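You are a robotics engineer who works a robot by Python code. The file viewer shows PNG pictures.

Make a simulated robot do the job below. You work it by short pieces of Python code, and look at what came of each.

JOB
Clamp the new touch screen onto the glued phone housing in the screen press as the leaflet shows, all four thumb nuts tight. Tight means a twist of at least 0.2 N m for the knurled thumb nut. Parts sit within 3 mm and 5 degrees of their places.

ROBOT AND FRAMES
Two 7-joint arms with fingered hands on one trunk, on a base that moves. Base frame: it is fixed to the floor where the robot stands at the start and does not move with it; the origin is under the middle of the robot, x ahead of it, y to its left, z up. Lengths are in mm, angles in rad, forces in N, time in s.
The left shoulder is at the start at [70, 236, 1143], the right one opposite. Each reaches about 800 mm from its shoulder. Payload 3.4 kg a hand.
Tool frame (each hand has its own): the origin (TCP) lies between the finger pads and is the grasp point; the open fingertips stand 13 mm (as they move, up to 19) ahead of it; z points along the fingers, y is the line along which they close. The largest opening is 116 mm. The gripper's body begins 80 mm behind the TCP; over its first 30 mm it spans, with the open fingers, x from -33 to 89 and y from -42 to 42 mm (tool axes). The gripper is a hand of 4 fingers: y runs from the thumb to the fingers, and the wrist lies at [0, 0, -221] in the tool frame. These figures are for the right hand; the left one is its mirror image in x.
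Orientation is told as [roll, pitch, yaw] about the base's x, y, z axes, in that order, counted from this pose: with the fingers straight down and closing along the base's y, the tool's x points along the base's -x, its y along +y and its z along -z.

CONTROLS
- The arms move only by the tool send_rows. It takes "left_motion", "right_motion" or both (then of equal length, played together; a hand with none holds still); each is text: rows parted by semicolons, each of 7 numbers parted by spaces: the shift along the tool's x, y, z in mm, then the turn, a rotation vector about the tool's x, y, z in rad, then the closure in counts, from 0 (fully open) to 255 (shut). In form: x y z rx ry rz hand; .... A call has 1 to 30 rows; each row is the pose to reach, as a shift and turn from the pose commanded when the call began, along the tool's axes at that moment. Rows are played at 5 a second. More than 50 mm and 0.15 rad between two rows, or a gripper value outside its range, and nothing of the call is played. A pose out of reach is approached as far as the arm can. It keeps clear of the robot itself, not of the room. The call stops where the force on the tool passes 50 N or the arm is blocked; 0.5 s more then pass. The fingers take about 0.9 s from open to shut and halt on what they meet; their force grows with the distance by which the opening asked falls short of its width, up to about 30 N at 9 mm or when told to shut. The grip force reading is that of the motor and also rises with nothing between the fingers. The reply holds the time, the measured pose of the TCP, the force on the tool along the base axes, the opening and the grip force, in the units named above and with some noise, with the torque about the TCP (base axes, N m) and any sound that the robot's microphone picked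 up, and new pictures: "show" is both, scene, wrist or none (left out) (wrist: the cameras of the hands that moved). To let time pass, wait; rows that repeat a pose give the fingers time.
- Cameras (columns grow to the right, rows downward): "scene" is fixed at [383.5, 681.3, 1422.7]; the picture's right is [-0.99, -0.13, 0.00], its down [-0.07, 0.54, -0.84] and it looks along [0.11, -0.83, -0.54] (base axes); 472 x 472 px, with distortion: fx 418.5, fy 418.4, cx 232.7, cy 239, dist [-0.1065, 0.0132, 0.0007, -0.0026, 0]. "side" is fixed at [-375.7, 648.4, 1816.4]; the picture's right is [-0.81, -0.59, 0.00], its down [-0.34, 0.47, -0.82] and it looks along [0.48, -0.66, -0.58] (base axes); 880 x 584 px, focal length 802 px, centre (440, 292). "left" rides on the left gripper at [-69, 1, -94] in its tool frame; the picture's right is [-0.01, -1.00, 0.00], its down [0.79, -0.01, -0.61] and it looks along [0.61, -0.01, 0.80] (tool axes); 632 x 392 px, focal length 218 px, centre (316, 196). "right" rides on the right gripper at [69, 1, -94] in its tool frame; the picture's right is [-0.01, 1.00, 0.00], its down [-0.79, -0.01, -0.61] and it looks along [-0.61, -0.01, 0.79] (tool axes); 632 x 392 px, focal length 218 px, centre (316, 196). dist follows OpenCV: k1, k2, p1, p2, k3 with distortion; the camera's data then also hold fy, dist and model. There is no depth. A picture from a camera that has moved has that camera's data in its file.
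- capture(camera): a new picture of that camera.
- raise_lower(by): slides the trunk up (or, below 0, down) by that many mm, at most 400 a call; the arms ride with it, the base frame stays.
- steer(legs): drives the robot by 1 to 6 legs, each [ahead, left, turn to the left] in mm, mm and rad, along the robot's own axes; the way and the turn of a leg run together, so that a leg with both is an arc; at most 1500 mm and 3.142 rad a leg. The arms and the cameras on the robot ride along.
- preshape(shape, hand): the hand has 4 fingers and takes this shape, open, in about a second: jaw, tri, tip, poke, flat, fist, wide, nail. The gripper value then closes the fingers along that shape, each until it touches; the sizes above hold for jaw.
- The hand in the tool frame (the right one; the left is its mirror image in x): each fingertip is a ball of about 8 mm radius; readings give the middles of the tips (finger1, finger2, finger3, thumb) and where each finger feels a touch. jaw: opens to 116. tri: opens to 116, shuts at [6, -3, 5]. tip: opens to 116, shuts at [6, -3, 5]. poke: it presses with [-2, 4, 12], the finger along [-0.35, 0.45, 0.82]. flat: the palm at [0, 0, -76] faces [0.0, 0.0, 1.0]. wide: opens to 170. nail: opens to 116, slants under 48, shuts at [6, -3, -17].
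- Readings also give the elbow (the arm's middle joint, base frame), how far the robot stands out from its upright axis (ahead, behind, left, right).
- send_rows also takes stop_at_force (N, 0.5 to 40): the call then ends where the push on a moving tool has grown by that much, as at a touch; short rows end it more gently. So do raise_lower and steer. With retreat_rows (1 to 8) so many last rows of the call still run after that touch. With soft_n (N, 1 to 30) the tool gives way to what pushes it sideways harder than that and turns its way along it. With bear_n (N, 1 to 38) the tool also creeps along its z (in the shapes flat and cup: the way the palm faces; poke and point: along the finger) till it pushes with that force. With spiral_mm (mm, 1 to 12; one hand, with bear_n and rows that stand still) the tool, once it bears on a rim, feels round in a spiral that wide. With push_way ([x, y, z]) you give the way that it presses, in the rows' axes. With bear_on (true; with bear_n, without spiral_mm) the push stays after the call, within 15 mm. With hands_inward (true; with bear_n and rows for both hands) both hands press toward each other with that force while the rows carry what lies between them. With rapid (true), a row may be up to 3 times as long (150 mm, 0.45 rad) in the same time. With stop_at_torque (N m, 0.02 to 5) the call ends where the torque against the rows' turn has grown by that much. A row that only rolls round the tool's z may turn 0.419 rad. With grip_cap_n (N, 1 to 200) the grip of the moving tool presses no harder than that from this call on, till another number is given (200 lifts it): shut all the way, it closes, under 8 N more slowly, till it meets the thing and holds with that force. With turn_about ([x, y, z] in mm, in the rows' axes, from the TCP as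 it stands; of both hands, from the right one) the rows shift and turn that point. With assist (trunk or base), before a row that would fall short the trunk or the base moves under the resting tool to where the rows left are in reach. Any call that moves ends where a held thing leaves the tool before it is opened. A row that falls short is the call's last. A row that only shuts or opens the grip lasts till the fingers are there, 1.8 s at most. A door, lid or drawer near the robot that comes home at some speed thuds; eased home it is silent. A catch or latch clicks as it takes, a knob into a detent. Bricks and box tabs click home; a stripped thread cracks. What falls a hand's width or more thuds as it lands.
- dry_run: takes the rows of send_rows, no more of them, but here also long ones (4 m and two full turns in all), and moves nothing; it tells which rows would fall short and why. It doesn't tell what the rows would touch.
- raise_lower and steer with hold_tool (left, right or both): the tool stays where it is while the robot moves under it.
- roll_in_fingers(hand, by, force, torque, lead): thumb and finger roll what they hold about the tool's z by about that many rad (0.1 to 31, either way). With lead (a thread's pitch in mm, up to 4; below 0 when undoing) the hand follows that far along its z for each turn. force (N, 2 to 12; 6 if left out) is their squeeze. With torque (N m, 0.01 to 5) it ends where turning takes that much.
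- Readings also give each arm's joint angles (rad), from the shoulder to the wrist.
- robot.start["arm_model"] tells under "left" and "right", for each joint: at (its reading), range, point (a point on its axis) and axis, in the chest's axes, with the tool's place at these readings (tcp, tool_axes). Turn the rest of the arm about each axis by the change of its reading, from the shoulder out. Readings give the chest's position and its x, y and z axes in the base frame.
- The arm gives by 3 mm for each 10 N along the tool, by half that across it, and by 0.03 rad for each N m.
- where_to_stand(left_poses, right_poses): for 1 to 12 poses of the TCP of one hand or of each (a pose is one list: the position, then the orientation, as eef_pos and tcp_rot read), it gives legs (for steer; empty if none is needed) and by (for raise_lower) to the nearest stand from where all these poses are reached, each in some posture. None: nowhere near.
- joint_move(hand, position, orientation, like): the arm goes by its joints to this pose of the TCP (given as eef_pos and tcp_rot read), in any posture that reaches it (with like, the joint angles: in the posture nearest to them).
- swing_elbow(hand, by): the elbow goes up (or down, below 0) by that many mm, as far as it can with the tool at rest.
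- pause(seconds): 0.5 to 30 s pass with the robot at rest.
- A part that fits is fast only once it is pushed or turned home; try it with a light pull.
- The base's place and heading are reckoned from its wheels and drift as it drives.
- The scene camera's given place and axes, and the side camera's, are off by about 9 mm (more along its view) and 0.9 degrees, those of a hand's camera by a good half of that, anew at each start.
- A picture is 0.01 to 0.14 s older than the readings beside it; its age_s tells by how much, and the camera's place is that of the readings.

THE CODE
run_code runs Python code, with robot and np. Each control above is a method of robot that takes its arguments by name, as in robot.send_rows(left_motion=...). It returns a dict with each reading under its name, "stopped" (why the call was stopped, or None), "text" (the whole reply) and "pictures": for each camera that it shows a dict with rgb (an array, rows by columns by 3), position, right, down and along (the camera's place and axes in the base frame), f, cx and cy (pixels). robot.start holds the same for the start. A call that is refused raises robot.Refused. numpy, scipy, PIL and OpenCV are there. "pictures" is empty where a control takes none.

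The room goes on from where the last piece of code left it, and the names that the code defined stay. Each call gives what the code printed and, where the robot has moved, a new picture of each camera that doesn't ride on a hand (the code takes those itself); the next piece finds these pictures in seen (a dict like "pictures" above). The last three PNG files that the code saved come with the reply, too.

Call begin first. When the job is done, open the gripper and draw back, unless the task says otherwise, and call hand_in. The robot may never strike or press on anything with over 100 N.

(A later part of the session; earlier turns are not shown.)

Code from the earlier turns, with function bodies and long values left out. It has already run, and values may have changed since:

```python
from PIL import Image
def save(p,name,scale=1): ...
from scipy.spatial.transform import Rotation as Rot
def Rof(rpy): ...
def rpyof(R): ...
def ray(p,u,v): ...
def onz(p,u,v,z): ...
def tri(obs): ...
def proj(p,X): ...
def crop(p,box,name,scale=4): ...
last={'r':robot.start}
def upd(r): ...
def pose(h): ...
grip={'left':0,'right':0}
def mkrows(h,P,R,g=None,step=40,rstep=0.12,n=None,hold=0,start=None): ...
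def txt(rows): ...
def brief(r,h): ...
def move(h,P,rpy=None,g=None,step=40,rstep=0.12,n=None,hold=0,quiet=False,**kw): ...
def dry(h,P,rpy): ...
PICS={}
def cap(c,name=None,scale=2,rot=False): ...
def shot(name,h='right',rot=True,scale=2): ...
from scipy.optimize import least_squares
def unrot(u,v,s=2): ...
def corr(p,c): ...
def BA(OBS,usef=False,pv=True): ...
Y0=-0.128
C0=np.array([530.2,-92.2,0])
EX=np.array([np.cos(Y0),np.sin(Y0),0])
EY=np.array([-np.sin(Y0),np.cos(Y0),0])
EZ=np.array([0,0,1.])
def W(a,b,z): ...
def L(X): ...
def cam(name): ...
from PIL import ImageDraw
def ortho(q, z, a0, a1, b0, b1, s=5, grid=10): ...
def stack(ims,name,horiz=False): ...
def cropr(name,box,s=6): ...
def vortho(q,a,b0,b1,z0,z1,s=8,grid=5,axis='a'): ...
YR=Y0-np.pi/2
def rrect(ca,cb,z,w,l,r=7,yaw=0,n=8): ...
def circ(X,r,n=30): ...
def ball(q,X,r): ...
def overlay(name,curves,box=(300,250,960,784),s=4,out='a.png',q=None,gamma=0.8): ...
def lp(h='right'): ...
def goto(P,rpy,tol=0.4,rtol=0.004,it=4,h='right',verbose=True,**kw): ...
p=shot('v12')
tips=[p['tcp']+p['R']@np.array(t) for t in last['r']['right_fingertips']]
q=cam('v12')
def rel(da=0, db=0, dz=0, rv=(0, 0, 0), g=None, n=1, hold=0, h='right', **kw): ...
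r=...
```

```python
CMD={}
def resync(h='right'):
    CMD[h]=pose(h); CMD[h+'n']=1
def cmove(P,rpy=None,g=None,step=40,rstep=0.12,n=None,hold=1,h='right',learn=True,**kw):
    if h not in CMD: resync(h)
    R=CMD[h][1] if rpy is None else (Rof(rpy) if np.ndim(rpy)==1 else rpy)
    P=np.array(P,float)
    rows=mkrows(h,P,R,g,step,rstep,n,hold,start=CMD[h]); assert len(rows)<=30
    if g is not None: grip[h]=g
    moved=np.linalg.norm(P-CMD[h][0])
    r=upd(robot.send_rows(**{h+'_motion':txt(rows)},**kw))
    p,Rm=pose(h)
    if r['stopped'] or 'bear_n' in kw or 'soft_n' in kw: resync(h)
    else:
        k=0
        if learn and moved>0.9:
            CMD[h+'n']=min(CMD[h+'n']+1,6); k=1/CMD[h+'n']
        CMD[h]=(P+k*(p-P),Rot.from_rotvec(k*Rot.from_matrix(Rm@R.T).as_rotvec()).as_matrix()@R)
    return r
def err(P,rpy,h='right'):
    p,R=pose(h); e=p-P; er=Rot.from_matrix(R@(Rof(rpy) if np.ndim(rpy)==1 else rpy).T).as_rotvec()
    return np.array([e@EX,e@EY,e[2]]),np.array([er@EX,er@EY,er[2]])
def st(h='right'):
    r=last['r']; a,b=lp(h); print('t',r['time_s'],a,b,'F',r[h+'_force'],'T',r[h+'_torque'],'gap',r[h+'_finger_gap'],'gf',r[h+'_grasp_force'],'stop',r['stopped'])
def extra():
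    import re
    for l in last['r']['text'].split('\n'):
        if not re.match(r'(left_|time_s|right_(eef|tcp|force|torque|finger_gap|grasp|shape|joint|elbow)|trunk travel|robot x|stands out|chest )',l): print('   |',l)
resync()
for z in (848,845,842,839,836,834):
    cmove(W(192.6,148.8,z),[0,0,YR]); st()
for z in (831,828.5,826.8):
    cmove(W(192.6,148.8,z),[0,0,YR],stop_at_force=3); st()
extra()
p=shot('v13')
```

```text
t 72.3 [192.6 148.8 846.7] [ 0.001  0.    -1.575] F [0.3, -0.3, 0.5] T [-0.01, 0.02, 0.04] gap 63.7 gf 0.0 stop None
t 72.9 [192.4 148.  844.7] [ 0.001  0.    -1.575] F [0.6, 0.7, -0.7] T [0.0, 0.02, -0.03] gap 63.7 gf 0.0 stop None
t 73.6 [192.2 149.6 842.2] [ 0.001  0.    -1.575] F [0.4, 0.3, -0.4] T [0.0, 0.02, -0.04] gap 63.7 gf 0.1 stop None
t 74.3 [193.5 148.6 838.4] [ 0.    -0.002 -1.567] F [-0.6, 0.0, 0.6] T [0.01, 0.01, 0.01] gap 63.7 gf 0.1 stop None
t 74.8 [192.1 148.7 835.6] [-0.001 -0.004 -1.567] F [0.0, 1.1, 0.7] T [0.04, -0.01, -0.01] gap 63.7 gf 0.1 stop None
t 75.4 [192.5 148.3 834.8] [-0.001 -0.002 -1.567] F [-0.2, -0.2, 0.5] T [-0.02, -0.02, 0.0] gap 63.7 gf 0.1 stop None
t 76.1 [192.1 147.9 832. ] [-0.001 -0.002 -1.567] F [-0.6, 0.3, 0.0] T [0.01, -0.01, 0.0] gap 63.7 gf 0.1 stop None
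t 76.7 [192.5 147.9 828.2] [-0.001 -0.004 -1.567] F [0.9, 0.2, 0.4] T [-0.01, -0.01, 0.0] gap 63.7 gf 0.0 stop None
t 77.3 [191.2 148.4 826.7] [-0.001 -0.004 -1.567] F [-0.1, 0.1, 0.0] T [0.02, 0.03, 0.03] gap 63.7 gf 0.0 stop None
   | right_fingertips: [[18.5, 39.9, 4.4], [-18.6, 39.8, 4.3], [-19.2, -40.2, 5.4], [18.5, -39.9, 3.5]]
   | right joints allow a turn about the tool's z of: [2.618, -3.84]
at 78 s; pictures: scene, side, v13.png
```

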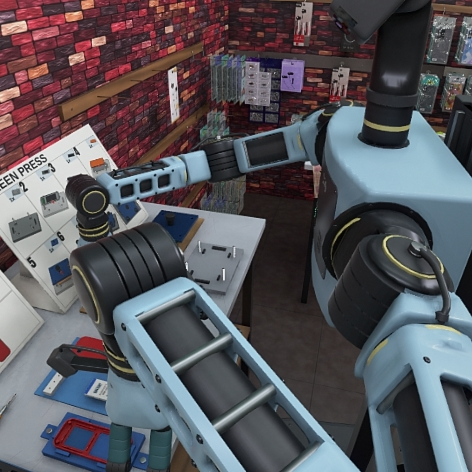

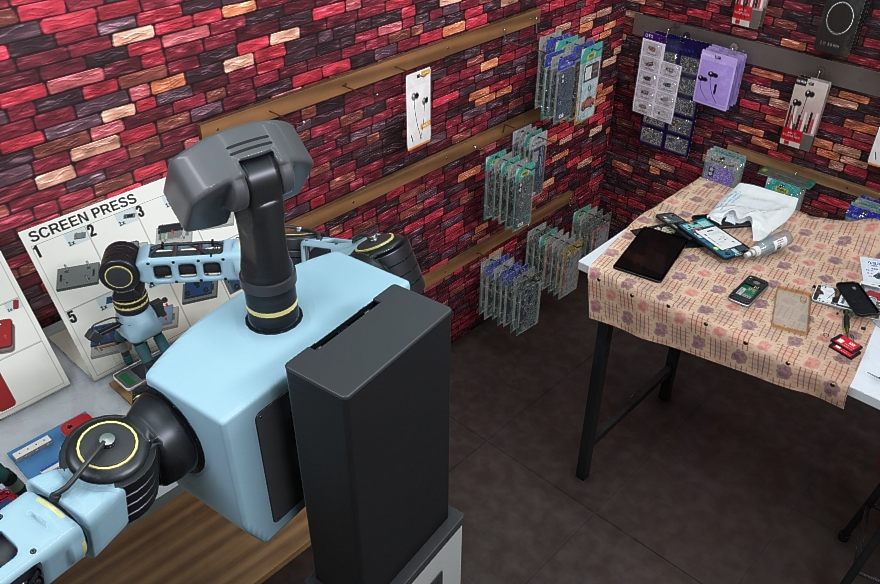

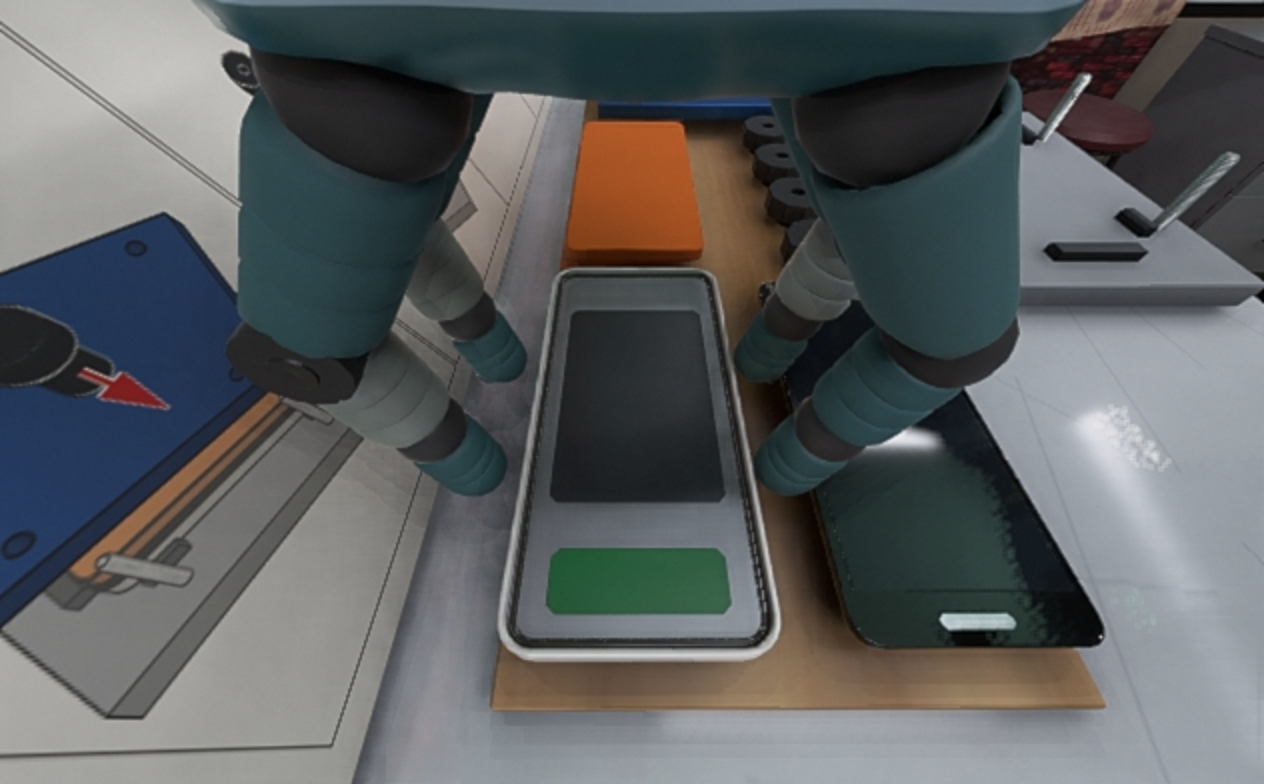

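```python
def hold_rows(g,n=2,h='right',**kw):
    grip[h]=g
    return upd(robot.send_rows(**{h+'_motion':txt([[0]*6+[g]]*n)},**kw))
hold_rows(255,3,grip_cap_n=10); st(); extra()
shot('v14')
P=CMD['right'][0].copy()
cmove(P+[0,0,20],n=4); st(); extra()
shot('v15')
```

```text
t 79.0 [191.2 148.3 826.3] [-0.001 -0.004 -1.567] F [-0.3, -0.1, 0.3] T [-0.01, -0.01, 0.01] gap 53.5 gf 9.8 stop None
   | right_mean force: [0.09, -0.22, -0.15]
   | right_fingertips: [[19.3, 34.9, 4.8], [-19.3, 35.0, 5.0], [-19.3, -34.3, 4.9], [19.1, -33.3, 4.0]]
   | right_touch: [[19.1, 30.4, 4.9], [-18.8, 29.0, 3.4], [-19.5, -29.4, 5.2], [18.2, -29.1, 4.6]]
   | right joints allow a turn about the tool's z of: [2.618, -3.84]
t 80.8 [192.1 147.8 846.8] [-0.001 -0.002 -1.567] F [-1.2, 0.1, -1.4] T [0.01, 0.01, -0.01] gap 53.5 gf 9.8 stop None
   | right_fingertips: [[19.3, 34.9, 4.8], [-19.3, 35.0, 5.0], [-19.3, -34.3, 4.9], [19.1, -33.3, 4.0]]
   | right_touch: [[18.1, 30.2, 5.1], [-18.8, 30.0, 4.4], [-19.0, -29.2, 5.2], [18.4, -28.5, 4.9]]
   | right joints allow a turn about the tool's z of: [2.618, -4.014]
at 81 s; pictures: scene, side, v14.png, v15.png
```

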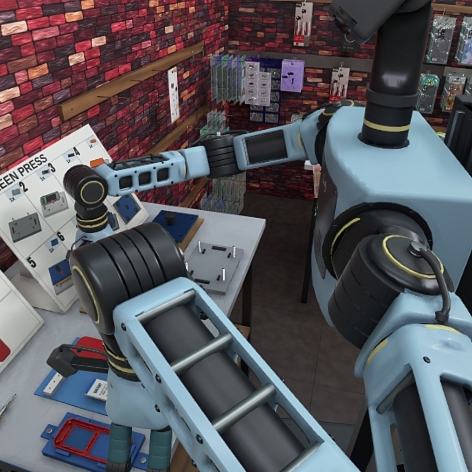

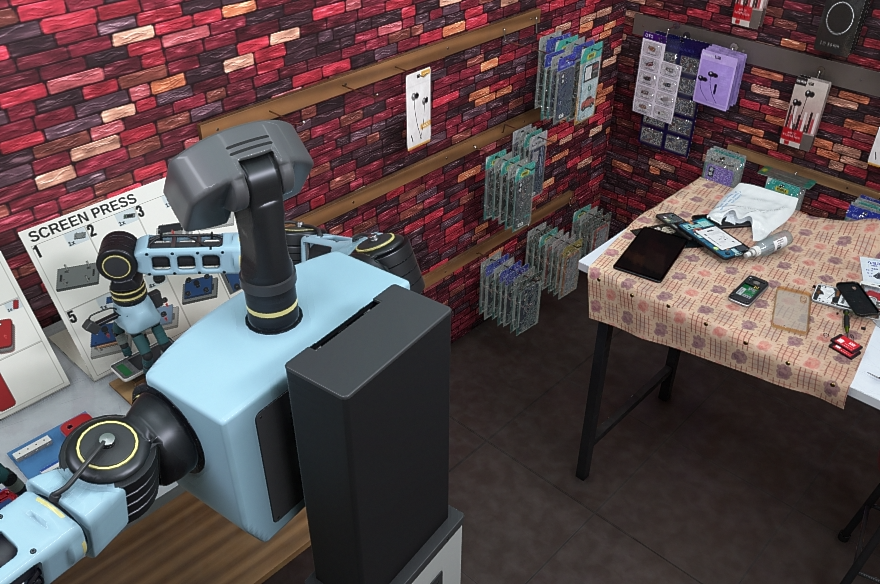

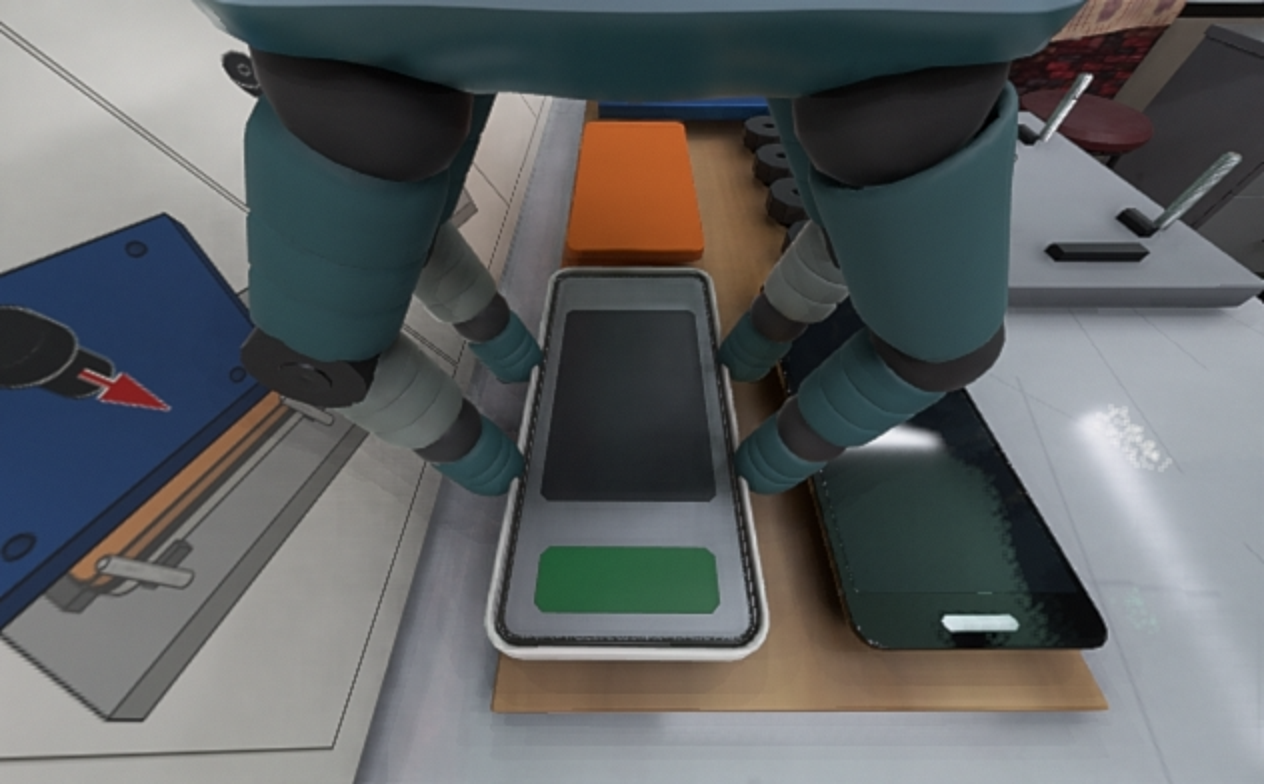

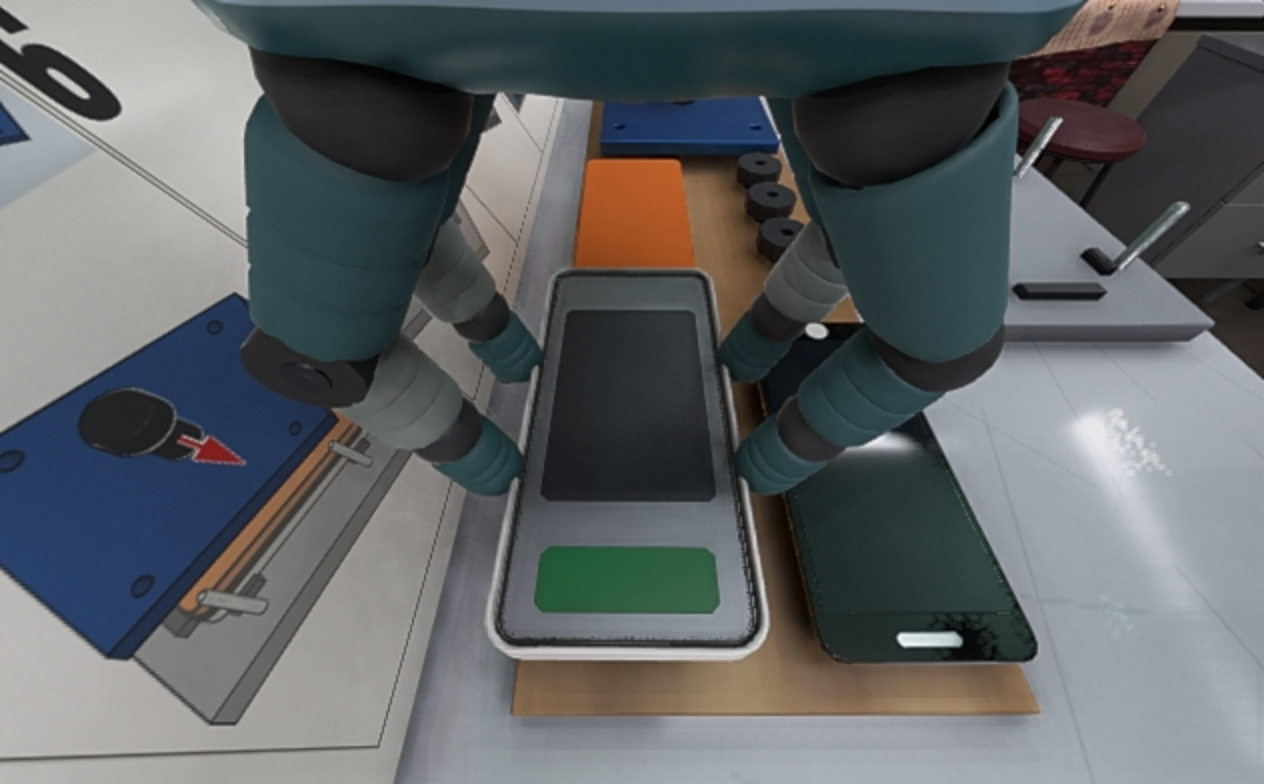

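```python
from scipy.ndimage import map_coordinates, gaussian_filter
def rr_samples(w,l,r,z,ca=0,cb=0,step=2.0,sides='abcd',corners=True):
    # returns points (a,b,z) and outward normals in the object's frame
    P=[];N=[]
    for s,(na,nb) in zip('abcd',((1,0),(0,1),(-1,0),(0,-1))):
        if s not in sides: continue
        half=(l/2-r) if na else (w/2-r)
        for t in np.arange(-half+0.7,half-0.6,step):
            P.append((ca+na*w/2,cb+t,z) if na else (ca+t,cb+nb*l/2,z)); N.append((na,nb,0))
    return np.array(P,float),np.array(N,float)
def projv(q,X):
    X=X-q['position']; z=X@q['along']; return np.c_[q['cx']+q['f']*(X@q['right'])/z,q['cy']+q['f']*(X@q['down'])/z]
BL=np.array([EX,EY,EZ]).T
def place(P,x):  # x=(a,b,z,yaw,rolla,rollb)
    R=Rot.from_rotvec([x[4],x[5],0]).as_matrix()@Rot.from_rotvec([0,0,x[3]]).as_matrix()
    return C0+(P@R.T+x[:3])@BL.T
def edgefit(q,P,N,pol,x0,free=(0,1,3),rng=(5,3,2),chan=None,minc=4,prior=None,ret=False):
    img=q['rgb'].astype(float); img=img.mean(2) if chan is None else img@np.array(chan,float)
    x=np.array(x0,float); pol=np.broadcast_to(pol,len(P)); free=list(free)
    for R_ in rng:
        X=place(P,x); uv=projv(q,X); T=np.cross(N,[0,0,1.]); T[np.abs(N[:,2])>0.9]=[1,0,0]
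        t=projv(q,place(P+0.5*T,x))-uv; t/=np.linalg.norm(t,axis=1)[:,None]
        n=np.c_[t[:,1],-t[:,0]]; sg=np.sign(((projv(q,place(P+0.5*N,x))-uv)*n).sum(1)); n*=sg[:,None]
        s=np.arange(-R_-1,R_+1.01,0.25)
        prof=0
        for o in (-1,0,1):
            pts=uv[:,None]+o*t[:,None]+s[None,:,None]*n[:,None]
            prof=prof+map_coordinates(img,[pts[...,1]-.5,pts[...,0]-.5],order=3,mode='nearest')/3
        gr=(prof[:,4:]-prof[:,:-4]); ss=s[2:-2]
        gr=np.where(pol[:,None]==0,np.abs(gr),gr*pol[:,None])
        k=gr.argmax(1); ok=(gr.max(1)>minc)&(k>0)&(k<len(ss)-1)&(uv[:,1]>3)&(uv[:,1]<389)&(uv[:,0]>3)&(uv[:,0]<629)
        k=np.clip(k,1,len(ss)-2); i=np.arange(len(P)); y0,y1,y2=gr[i,k-1],gr[i,k],gr[i,k+1]
        off=ss[k]+0.25*0.5*(y0-y2)/np.minimum(y0-2*y1+y2,-1e-6); tgt=uv+off[:,None]*n
        def res(v):
            y=x.copy(); y[free]=v
            return ((projv(q,place(P[ok],y))-tgt[ok])*n[ok]).sum(1)
        so=least_squares(res,x[free],loss='cauchy',f_scale=0.4); x[free]=so.x
    r=np.full(len(P),np.nan); r[ok]=so.fun
    if ret: return x,r
    return x,(int(ok.sum()),len(P),round(float(np.median(np.abs(so.fun))),2))
# green patch and battery sizes from views where the housing lay on its riser
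for v in ('v11','v12','v13'):
    q=cam(v)
    P,N=rr_samples(58.6,123.8,8,0)
    print(v,'rim',*edgefit(q,P,N,-1,[191,148.8,822,0,0,0]))
    P,N=rr_samples(54,119.5,6,0,sides='bc')
    print(v,'screen',*edgefit(q,P,N,1,[117.7,148.8,817.3,0,0,0]))
for v in ('v14','v15'):
    q=cam(v); p=PICS[v]; t=L(p['tcp']); P,N=rr_samples(58.6,123.8,8,0)
    x,s=edgefit(q,P,N,-1,[t[0],t[1],t[2]-4.3,0,0,0]); print(v,x[:3]-t,x[3],rpyof(p['R'])[2]-YR,s)
cmove(W(191,149,875),[0,0,YR],step=15)
cmove(W(0,0,875),[0,0,YR],step=25); st()
cmove(W(0,-0.5,850),[0,0,YR],step=10); st()
shot('v16')
```

```text
v11 rim [190.43014586 148.83924258 822.          -0.00221439   0.           0.        ] (150, 150, 0.1)
v11 screen [117.58575732 148.61286018 817.3          0.00291753   0.           0.        ] (56, 75, 0.07)
v12 rim [189.8562184  149.21046671 822.          -0.00031897   0.           0.        ] (150, 150, 0.4)
v12 screen [117.71007455 148.82055684 817.3          0.00032285   0.           0.        ] (58, 75, 0.05)
v13 rim [189.99628149 149.04447077 822.          -0.00177841   0.           0.        ] (150, 150, 0.13)
v13 screen [116.40737807 148.62671533 817.3          0.00093092   0.           0.        ] (54, 75, 0.05)
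v14 [ 0.72645342  0.24507799 -4.3       ] -0.010397505482665942 0.0037963267948963875 (140, 150, 0.13)
v15 [-0.54393381  3.44787606 -4.3       ] -0.012082887952163586 0.0037963267948963875 (98, 150, 0.18)
t 85.0 [  0.8   0.3 873.4] [ 0.001 -0.001 -1.578] F [0.1, -0.5, -0.4] T [-0.03, -0.02, -0.01] gap 53.5 gf 10.0 stop None
t 86.0 [  0.9  -0.7 849.7] [-0.001 -0.003 -1.578] F [-0.5, 0.6, -0.9] T [-0.01, 0.03, -0.01] gap 53.5 gf 10.2 stop None
at 87 s; pictures: scene, side, v16.png
```

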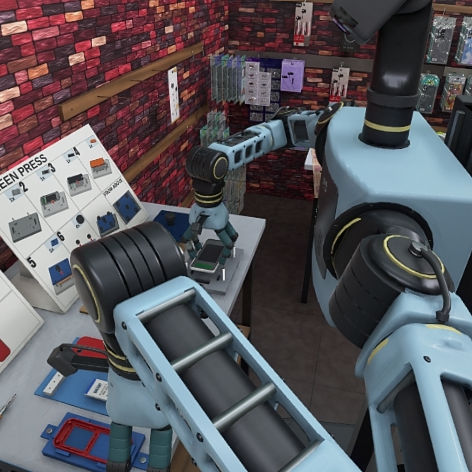

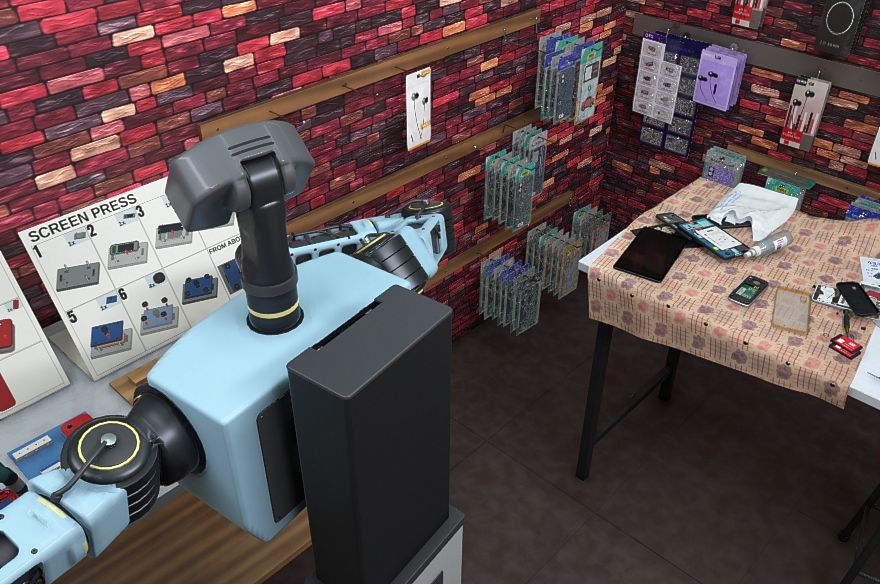

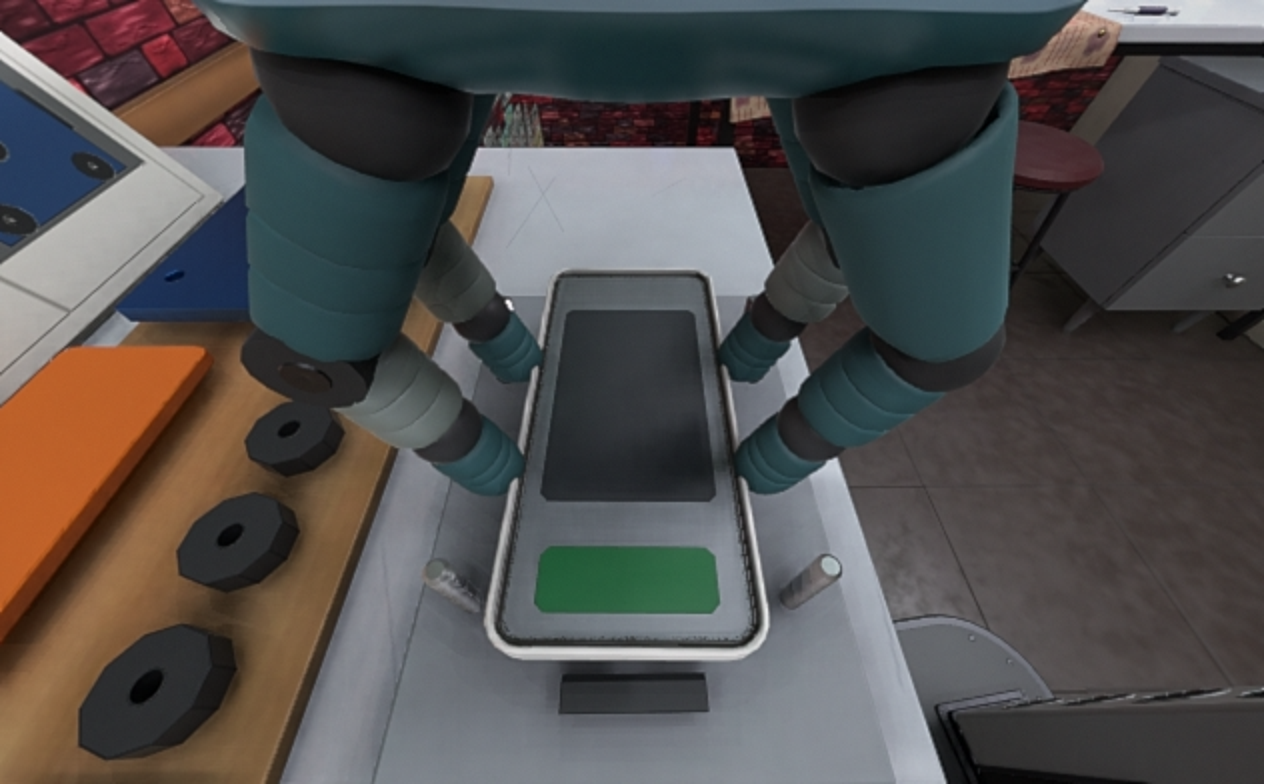

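```python
def press_curves(dx=(0,0,0)):
    c=[]
    for sb in (1,-1):
        c.append([W(a+dx[0],sb*b+dx[1],814.7) for a,b in ((18,62.5),(18,70.5),(-18,70.5),(-18,62.5),(18,62.5))])
        for sa in (1,-1):
            c.append([W(sa*a+dx[0],sb*b+dx[1],814.7) for a,b in ((30,37),(35,37),(35,53),(30,53),(30,37))])
            c.append(circ(W(sa*44.2+dx[0],sb*44.8+dx[1],843.1),2.6))
    c.append([W(a+dx[0],b+dx[1],810.7) for a,b in ((59.4,84.6),(59.4,-84.6),(-59.4,-84.6),(-59.4,84.6),(59.4,84.6))])
    return c
for (u,v) in ((434,569),(830,565)): print(L(onz(cam('v16'),*unrot(u,v),843.1)))
TG=[0,0,YR+0.012]
cmove(W(-0.7,-0.3,838),TG,step=6); st()
cmove(W(-0.7,-0.3,829),TG,step=5,stop_at_force=3); st()
p=shot('v17'); t=L(p['tcp'])
overlay('v17',press_curves()+[rrect(t[0]+0.7,t[1]+0.25,t[2]-4.3,58.6,123.8,8,yaw=rpyof(p['R'])[2]-YR-0.014)],box=(340,240,940,784))
```

```text
[ 43.96865212  43.87499222 843.1       ]
[-44.07026661  43.80204561 843.1       ]
t 87.4 [ -0.2  -0.2 838.4] [-0.003 -0.001 -1.561] F [0.1, -0.1, -1.6] T [-0.03, 0.01, -0.01] gap 53.5 gf 9.7 stop None
t 88.5 [ -0.7  -0.8 829.3] [-0.001 -0.001 -1.561] F [0.1, 0.3, -0.5] T [0.01, 0.03, -0.01] gap 53.5 gf 10.2 stop None
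at 89 s; pictures: scene, side, v17.png, a.png
```

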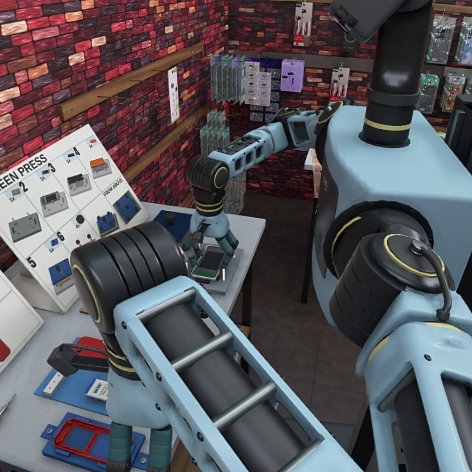

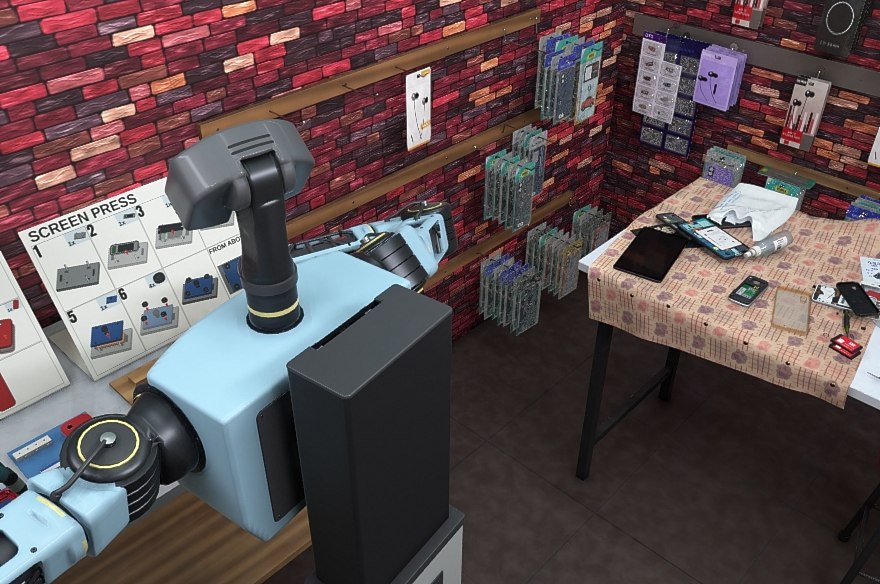

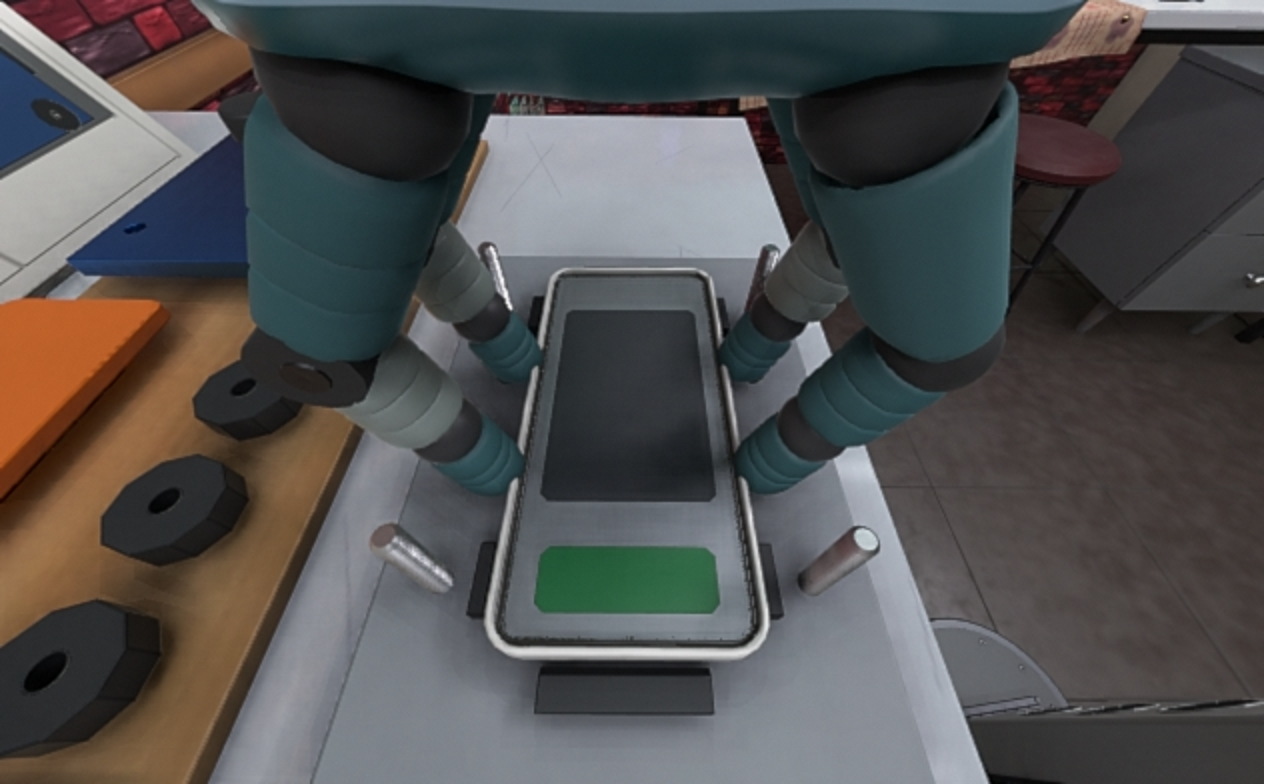

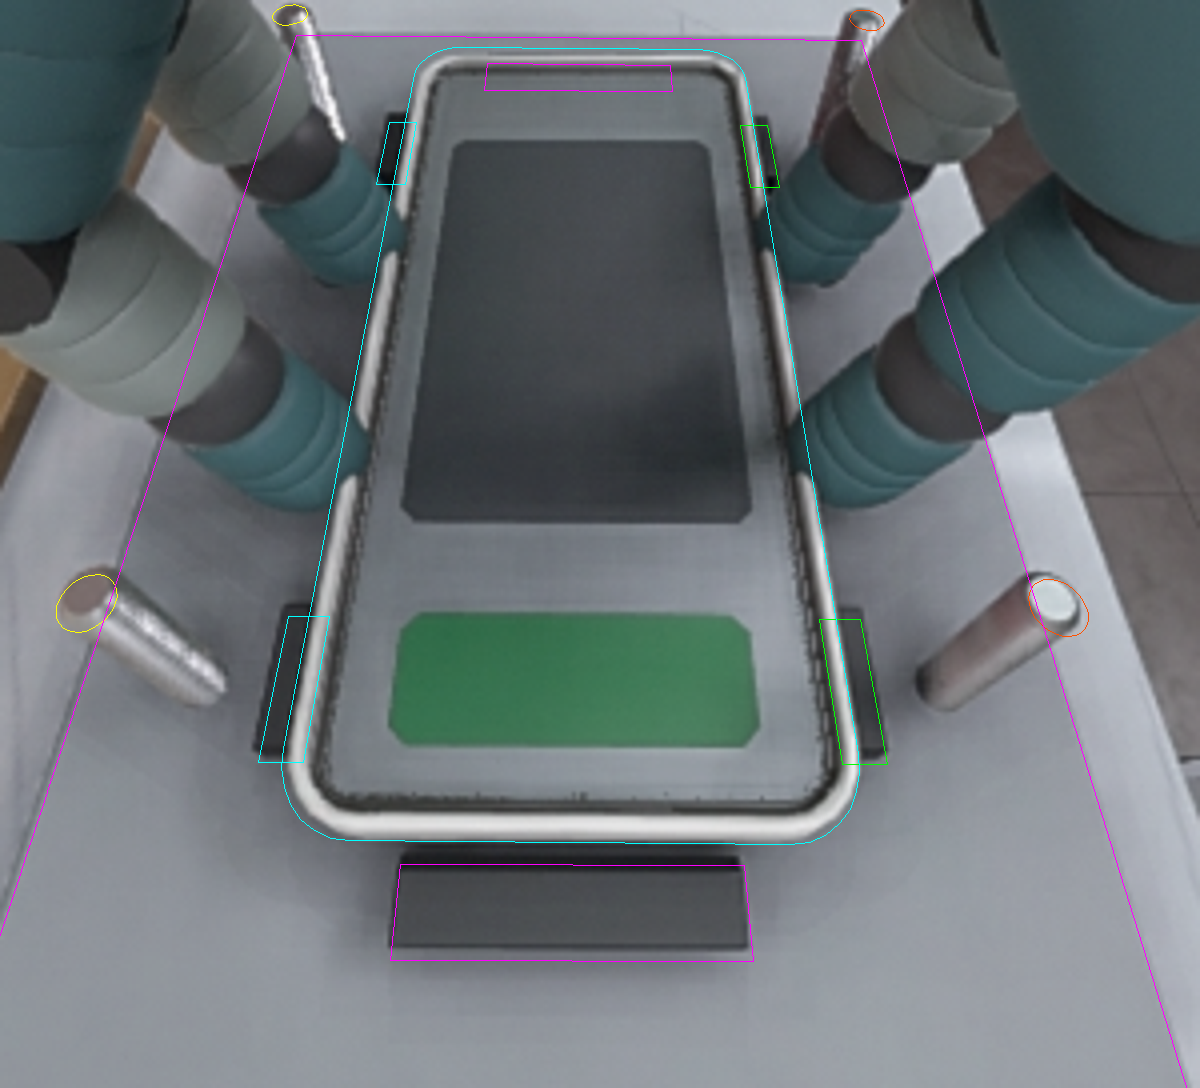

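```python
for z in (827,825,823.5,822,820.8):
    r=cmove(W(-0.3,-1.0,z),TG,stop_at_force=4); st()
    if r['stopped']: break
r=upd(robot.pause(seconds=0.6)); st(); extra()
p=shot('v18'); t=L(p['tcp'])
overlay('v18',press_curves()+[rrect(t[0]+0.7,t[1]+0.25,t[2]-4.3,58.6,123.8,8,yaw=rpyof(p['R'])[2]-YR-0.014)],box=(340,220,940,784))
```

```text
t 89.7 [ -1.3  -0.1 827.7] [-0.001 -0.001 -1.561] F [-0.2, 1.0, 0.7] T [0.01, -0.06, 0.04] gap 53.5 gf 9.9 stop None
t 90.8 [ -1.4  -0.3 827.6] [ 0.001 -0.003 -1.559] F [0.2, 2.0, 0.3] T [-0.02, -0.04, 0.01] gap 53.5 gf 9.8 stop stopped in row 2 (right hand): the force on the tool changed by as much as was asked; the commanded pose now lies on the row's line, as far along as the tool got
t 91.4 [ -1.4  -0.4 827.6] [ 0.001 -0.003 -1.559] F [-0.7, 2.5, 1.7] T [-0.01, -0.07, -0.02] gap 53.5 gf 9.6 stop None
   | right_mean force: [0.14, 1.94, 1.01]
   | right_fingertips: [[19.3, 34.9, 4.8], [-19.3, 35.0, 5.0], [-19.3, -34.3, 4.9], [19.1, -33.3, 4.0]]
   | right_touch: [[18.6, 31.1, 5.0], [-19.5, 30.5, 4.8], [-18.7, -30.0, 5.6], [19.1, -28.5, 5.0]]
at 92 s; pictures: scene, side, v18.png, a.png
```

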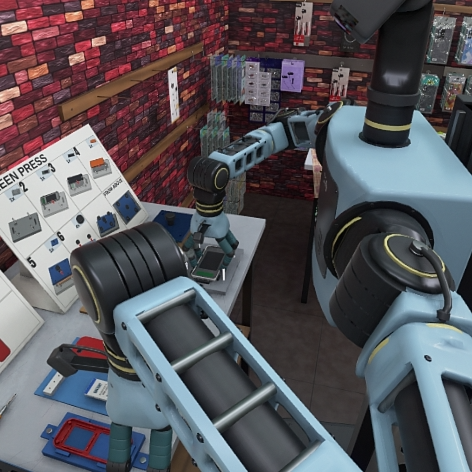

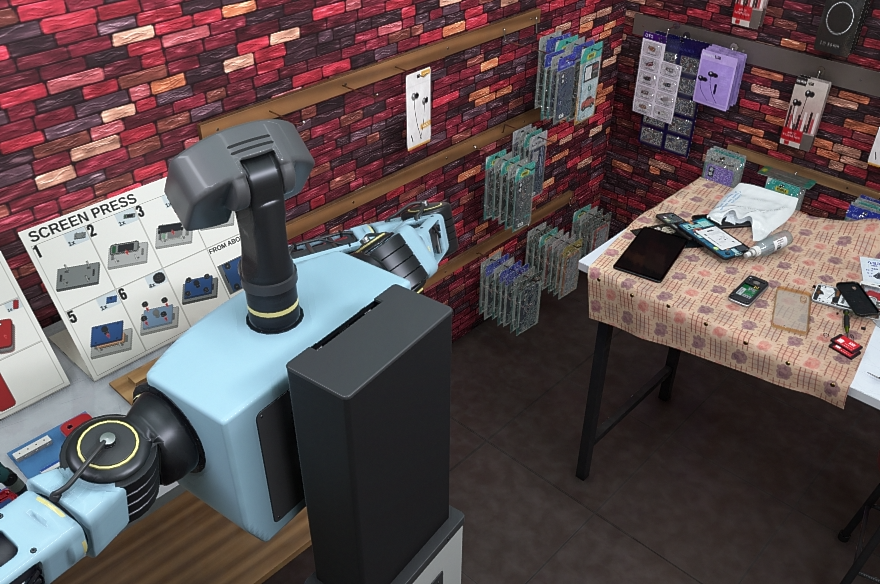

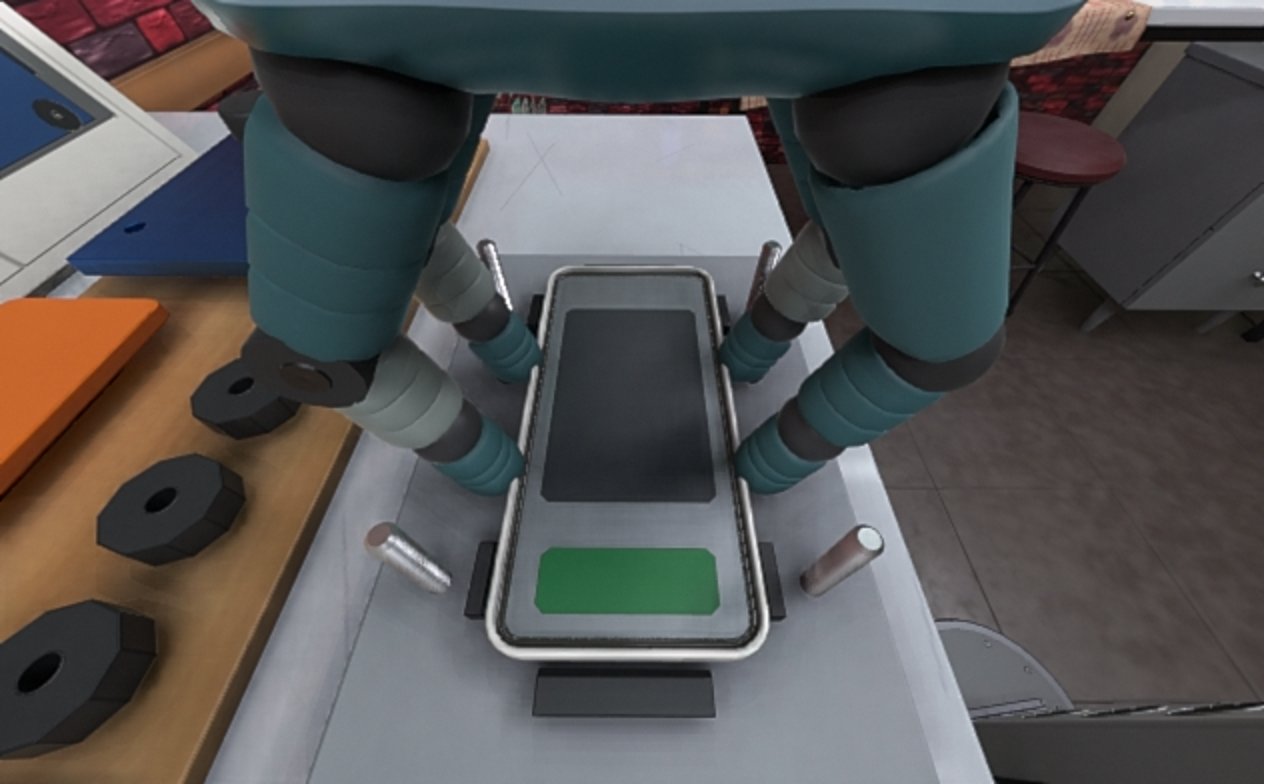

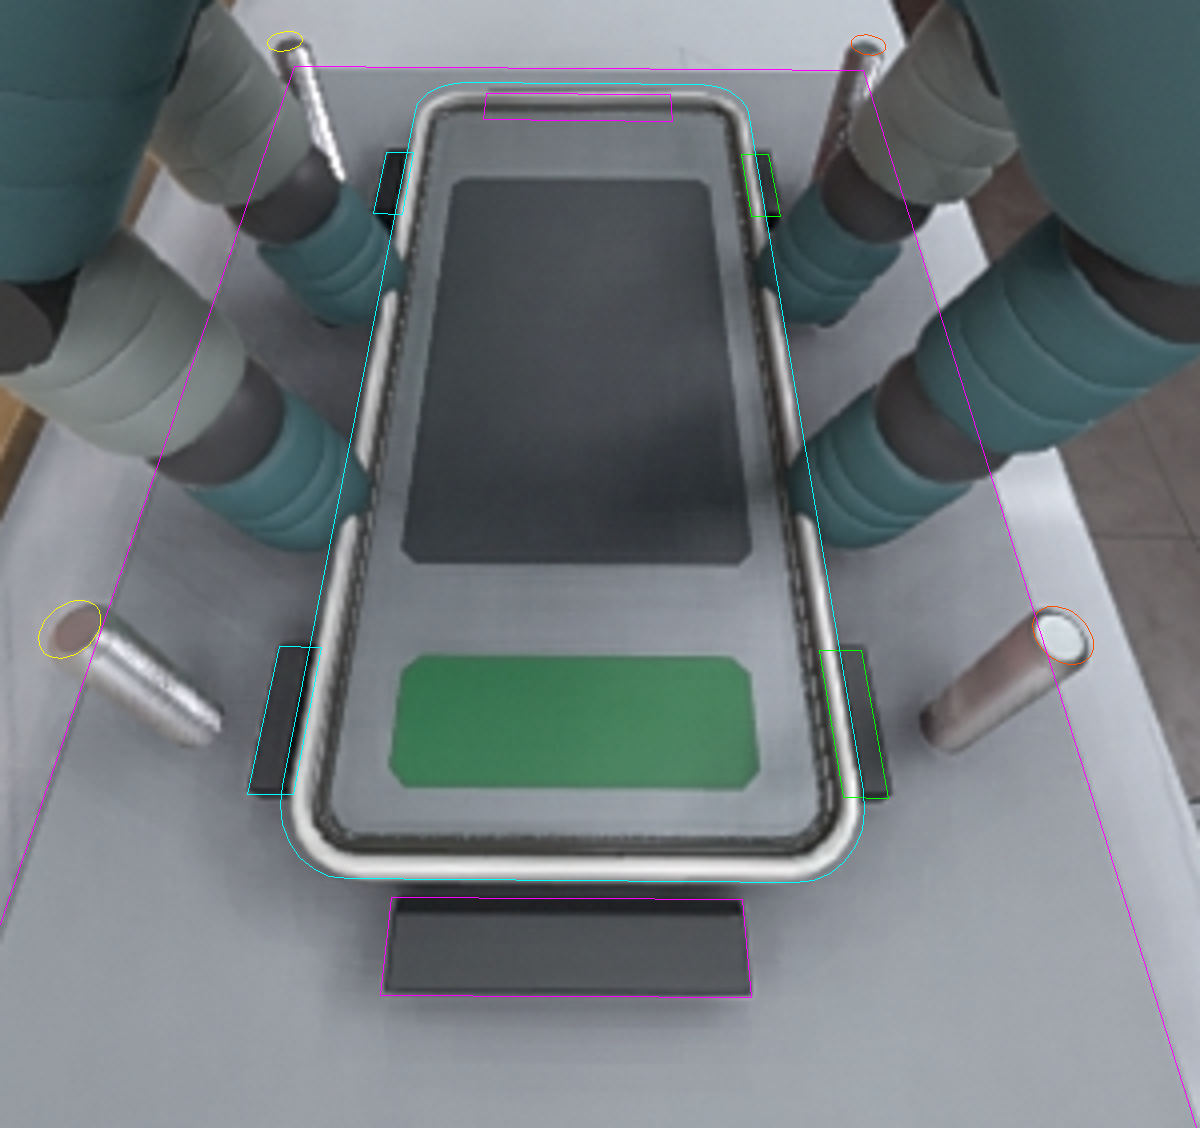

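```python
cmove(W(-0.8,0.8,828.3),TG); st()
for z in (826.5,825,823.5,822,820.8):
    r=cmove(W(-0.8,0.8,z),TG,stop_at_force=4); st()
    if r['stopped']: break
r=upd(robot.pause(seconds=0.6)); st(); extra()
p=shot('v19'); t=L(p['tcp'])
overlay('v19',press_curves()+[rrect(t[0]+0.7,t[1]+0.25,t[2]-4.3,58.6,123.8,8,yaw=rpyof(p['R'])[2]-YR-0.014)],box=(340,220,940,784))
```

```text
t 92.8 [ -0.9   0.3 828.5] [ 0.001 -0.001 -1.559] F [0.0, -0.1, -1.5] T [0.01, 0.0, 0.0] gap 53.5 gf 10.2 stop None
t 93.4 [  0.2   1.1 827.3] [ 0.001 -0.001 -1.559] F [0.9, -1.2, 2.4] T [-0.02, -0.03, 0.0] gap 53.5 gf 10.0 stop None
t 94.6 [  0.1   1.2 827.3] [ 0.001 -0.001 -1.559] F [-0.2, -0.4, 1.6] T [-0.02, -0.03, -0.01] gap 53.5 gf 9.9 stop stopped in row 2 (right hand): the force on the tool changed by as much as was asked; the commanded pose now lies on the row's line, as far along as the tool got
t 95.2 [  0.2   1.1 827.3] [ 0.001 -0.001 -1.559] F [0.4, -1.2, 2.5] T [0.0, -0.04, -0.03] gap 53.5 gf 10.3 stop None
   | right_mean force: [0.37, -0.7, 1.71]
   | right_fingertips: [[19.3, 34.9, 4.8], [-19.3, 35.0, 5.0], [-18.3, -34.7, 4.0], [19.1, -33.3, 4.0]]
   | right_touch: [[19.0, 31.2, 5.1], [-17.7, 29.7, 5.1], [-19.4, -29.4, 4.9], [18.9, -29.2, 3.7]]
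at 96 s; pictures: scene, side, v19.png, a.png
```

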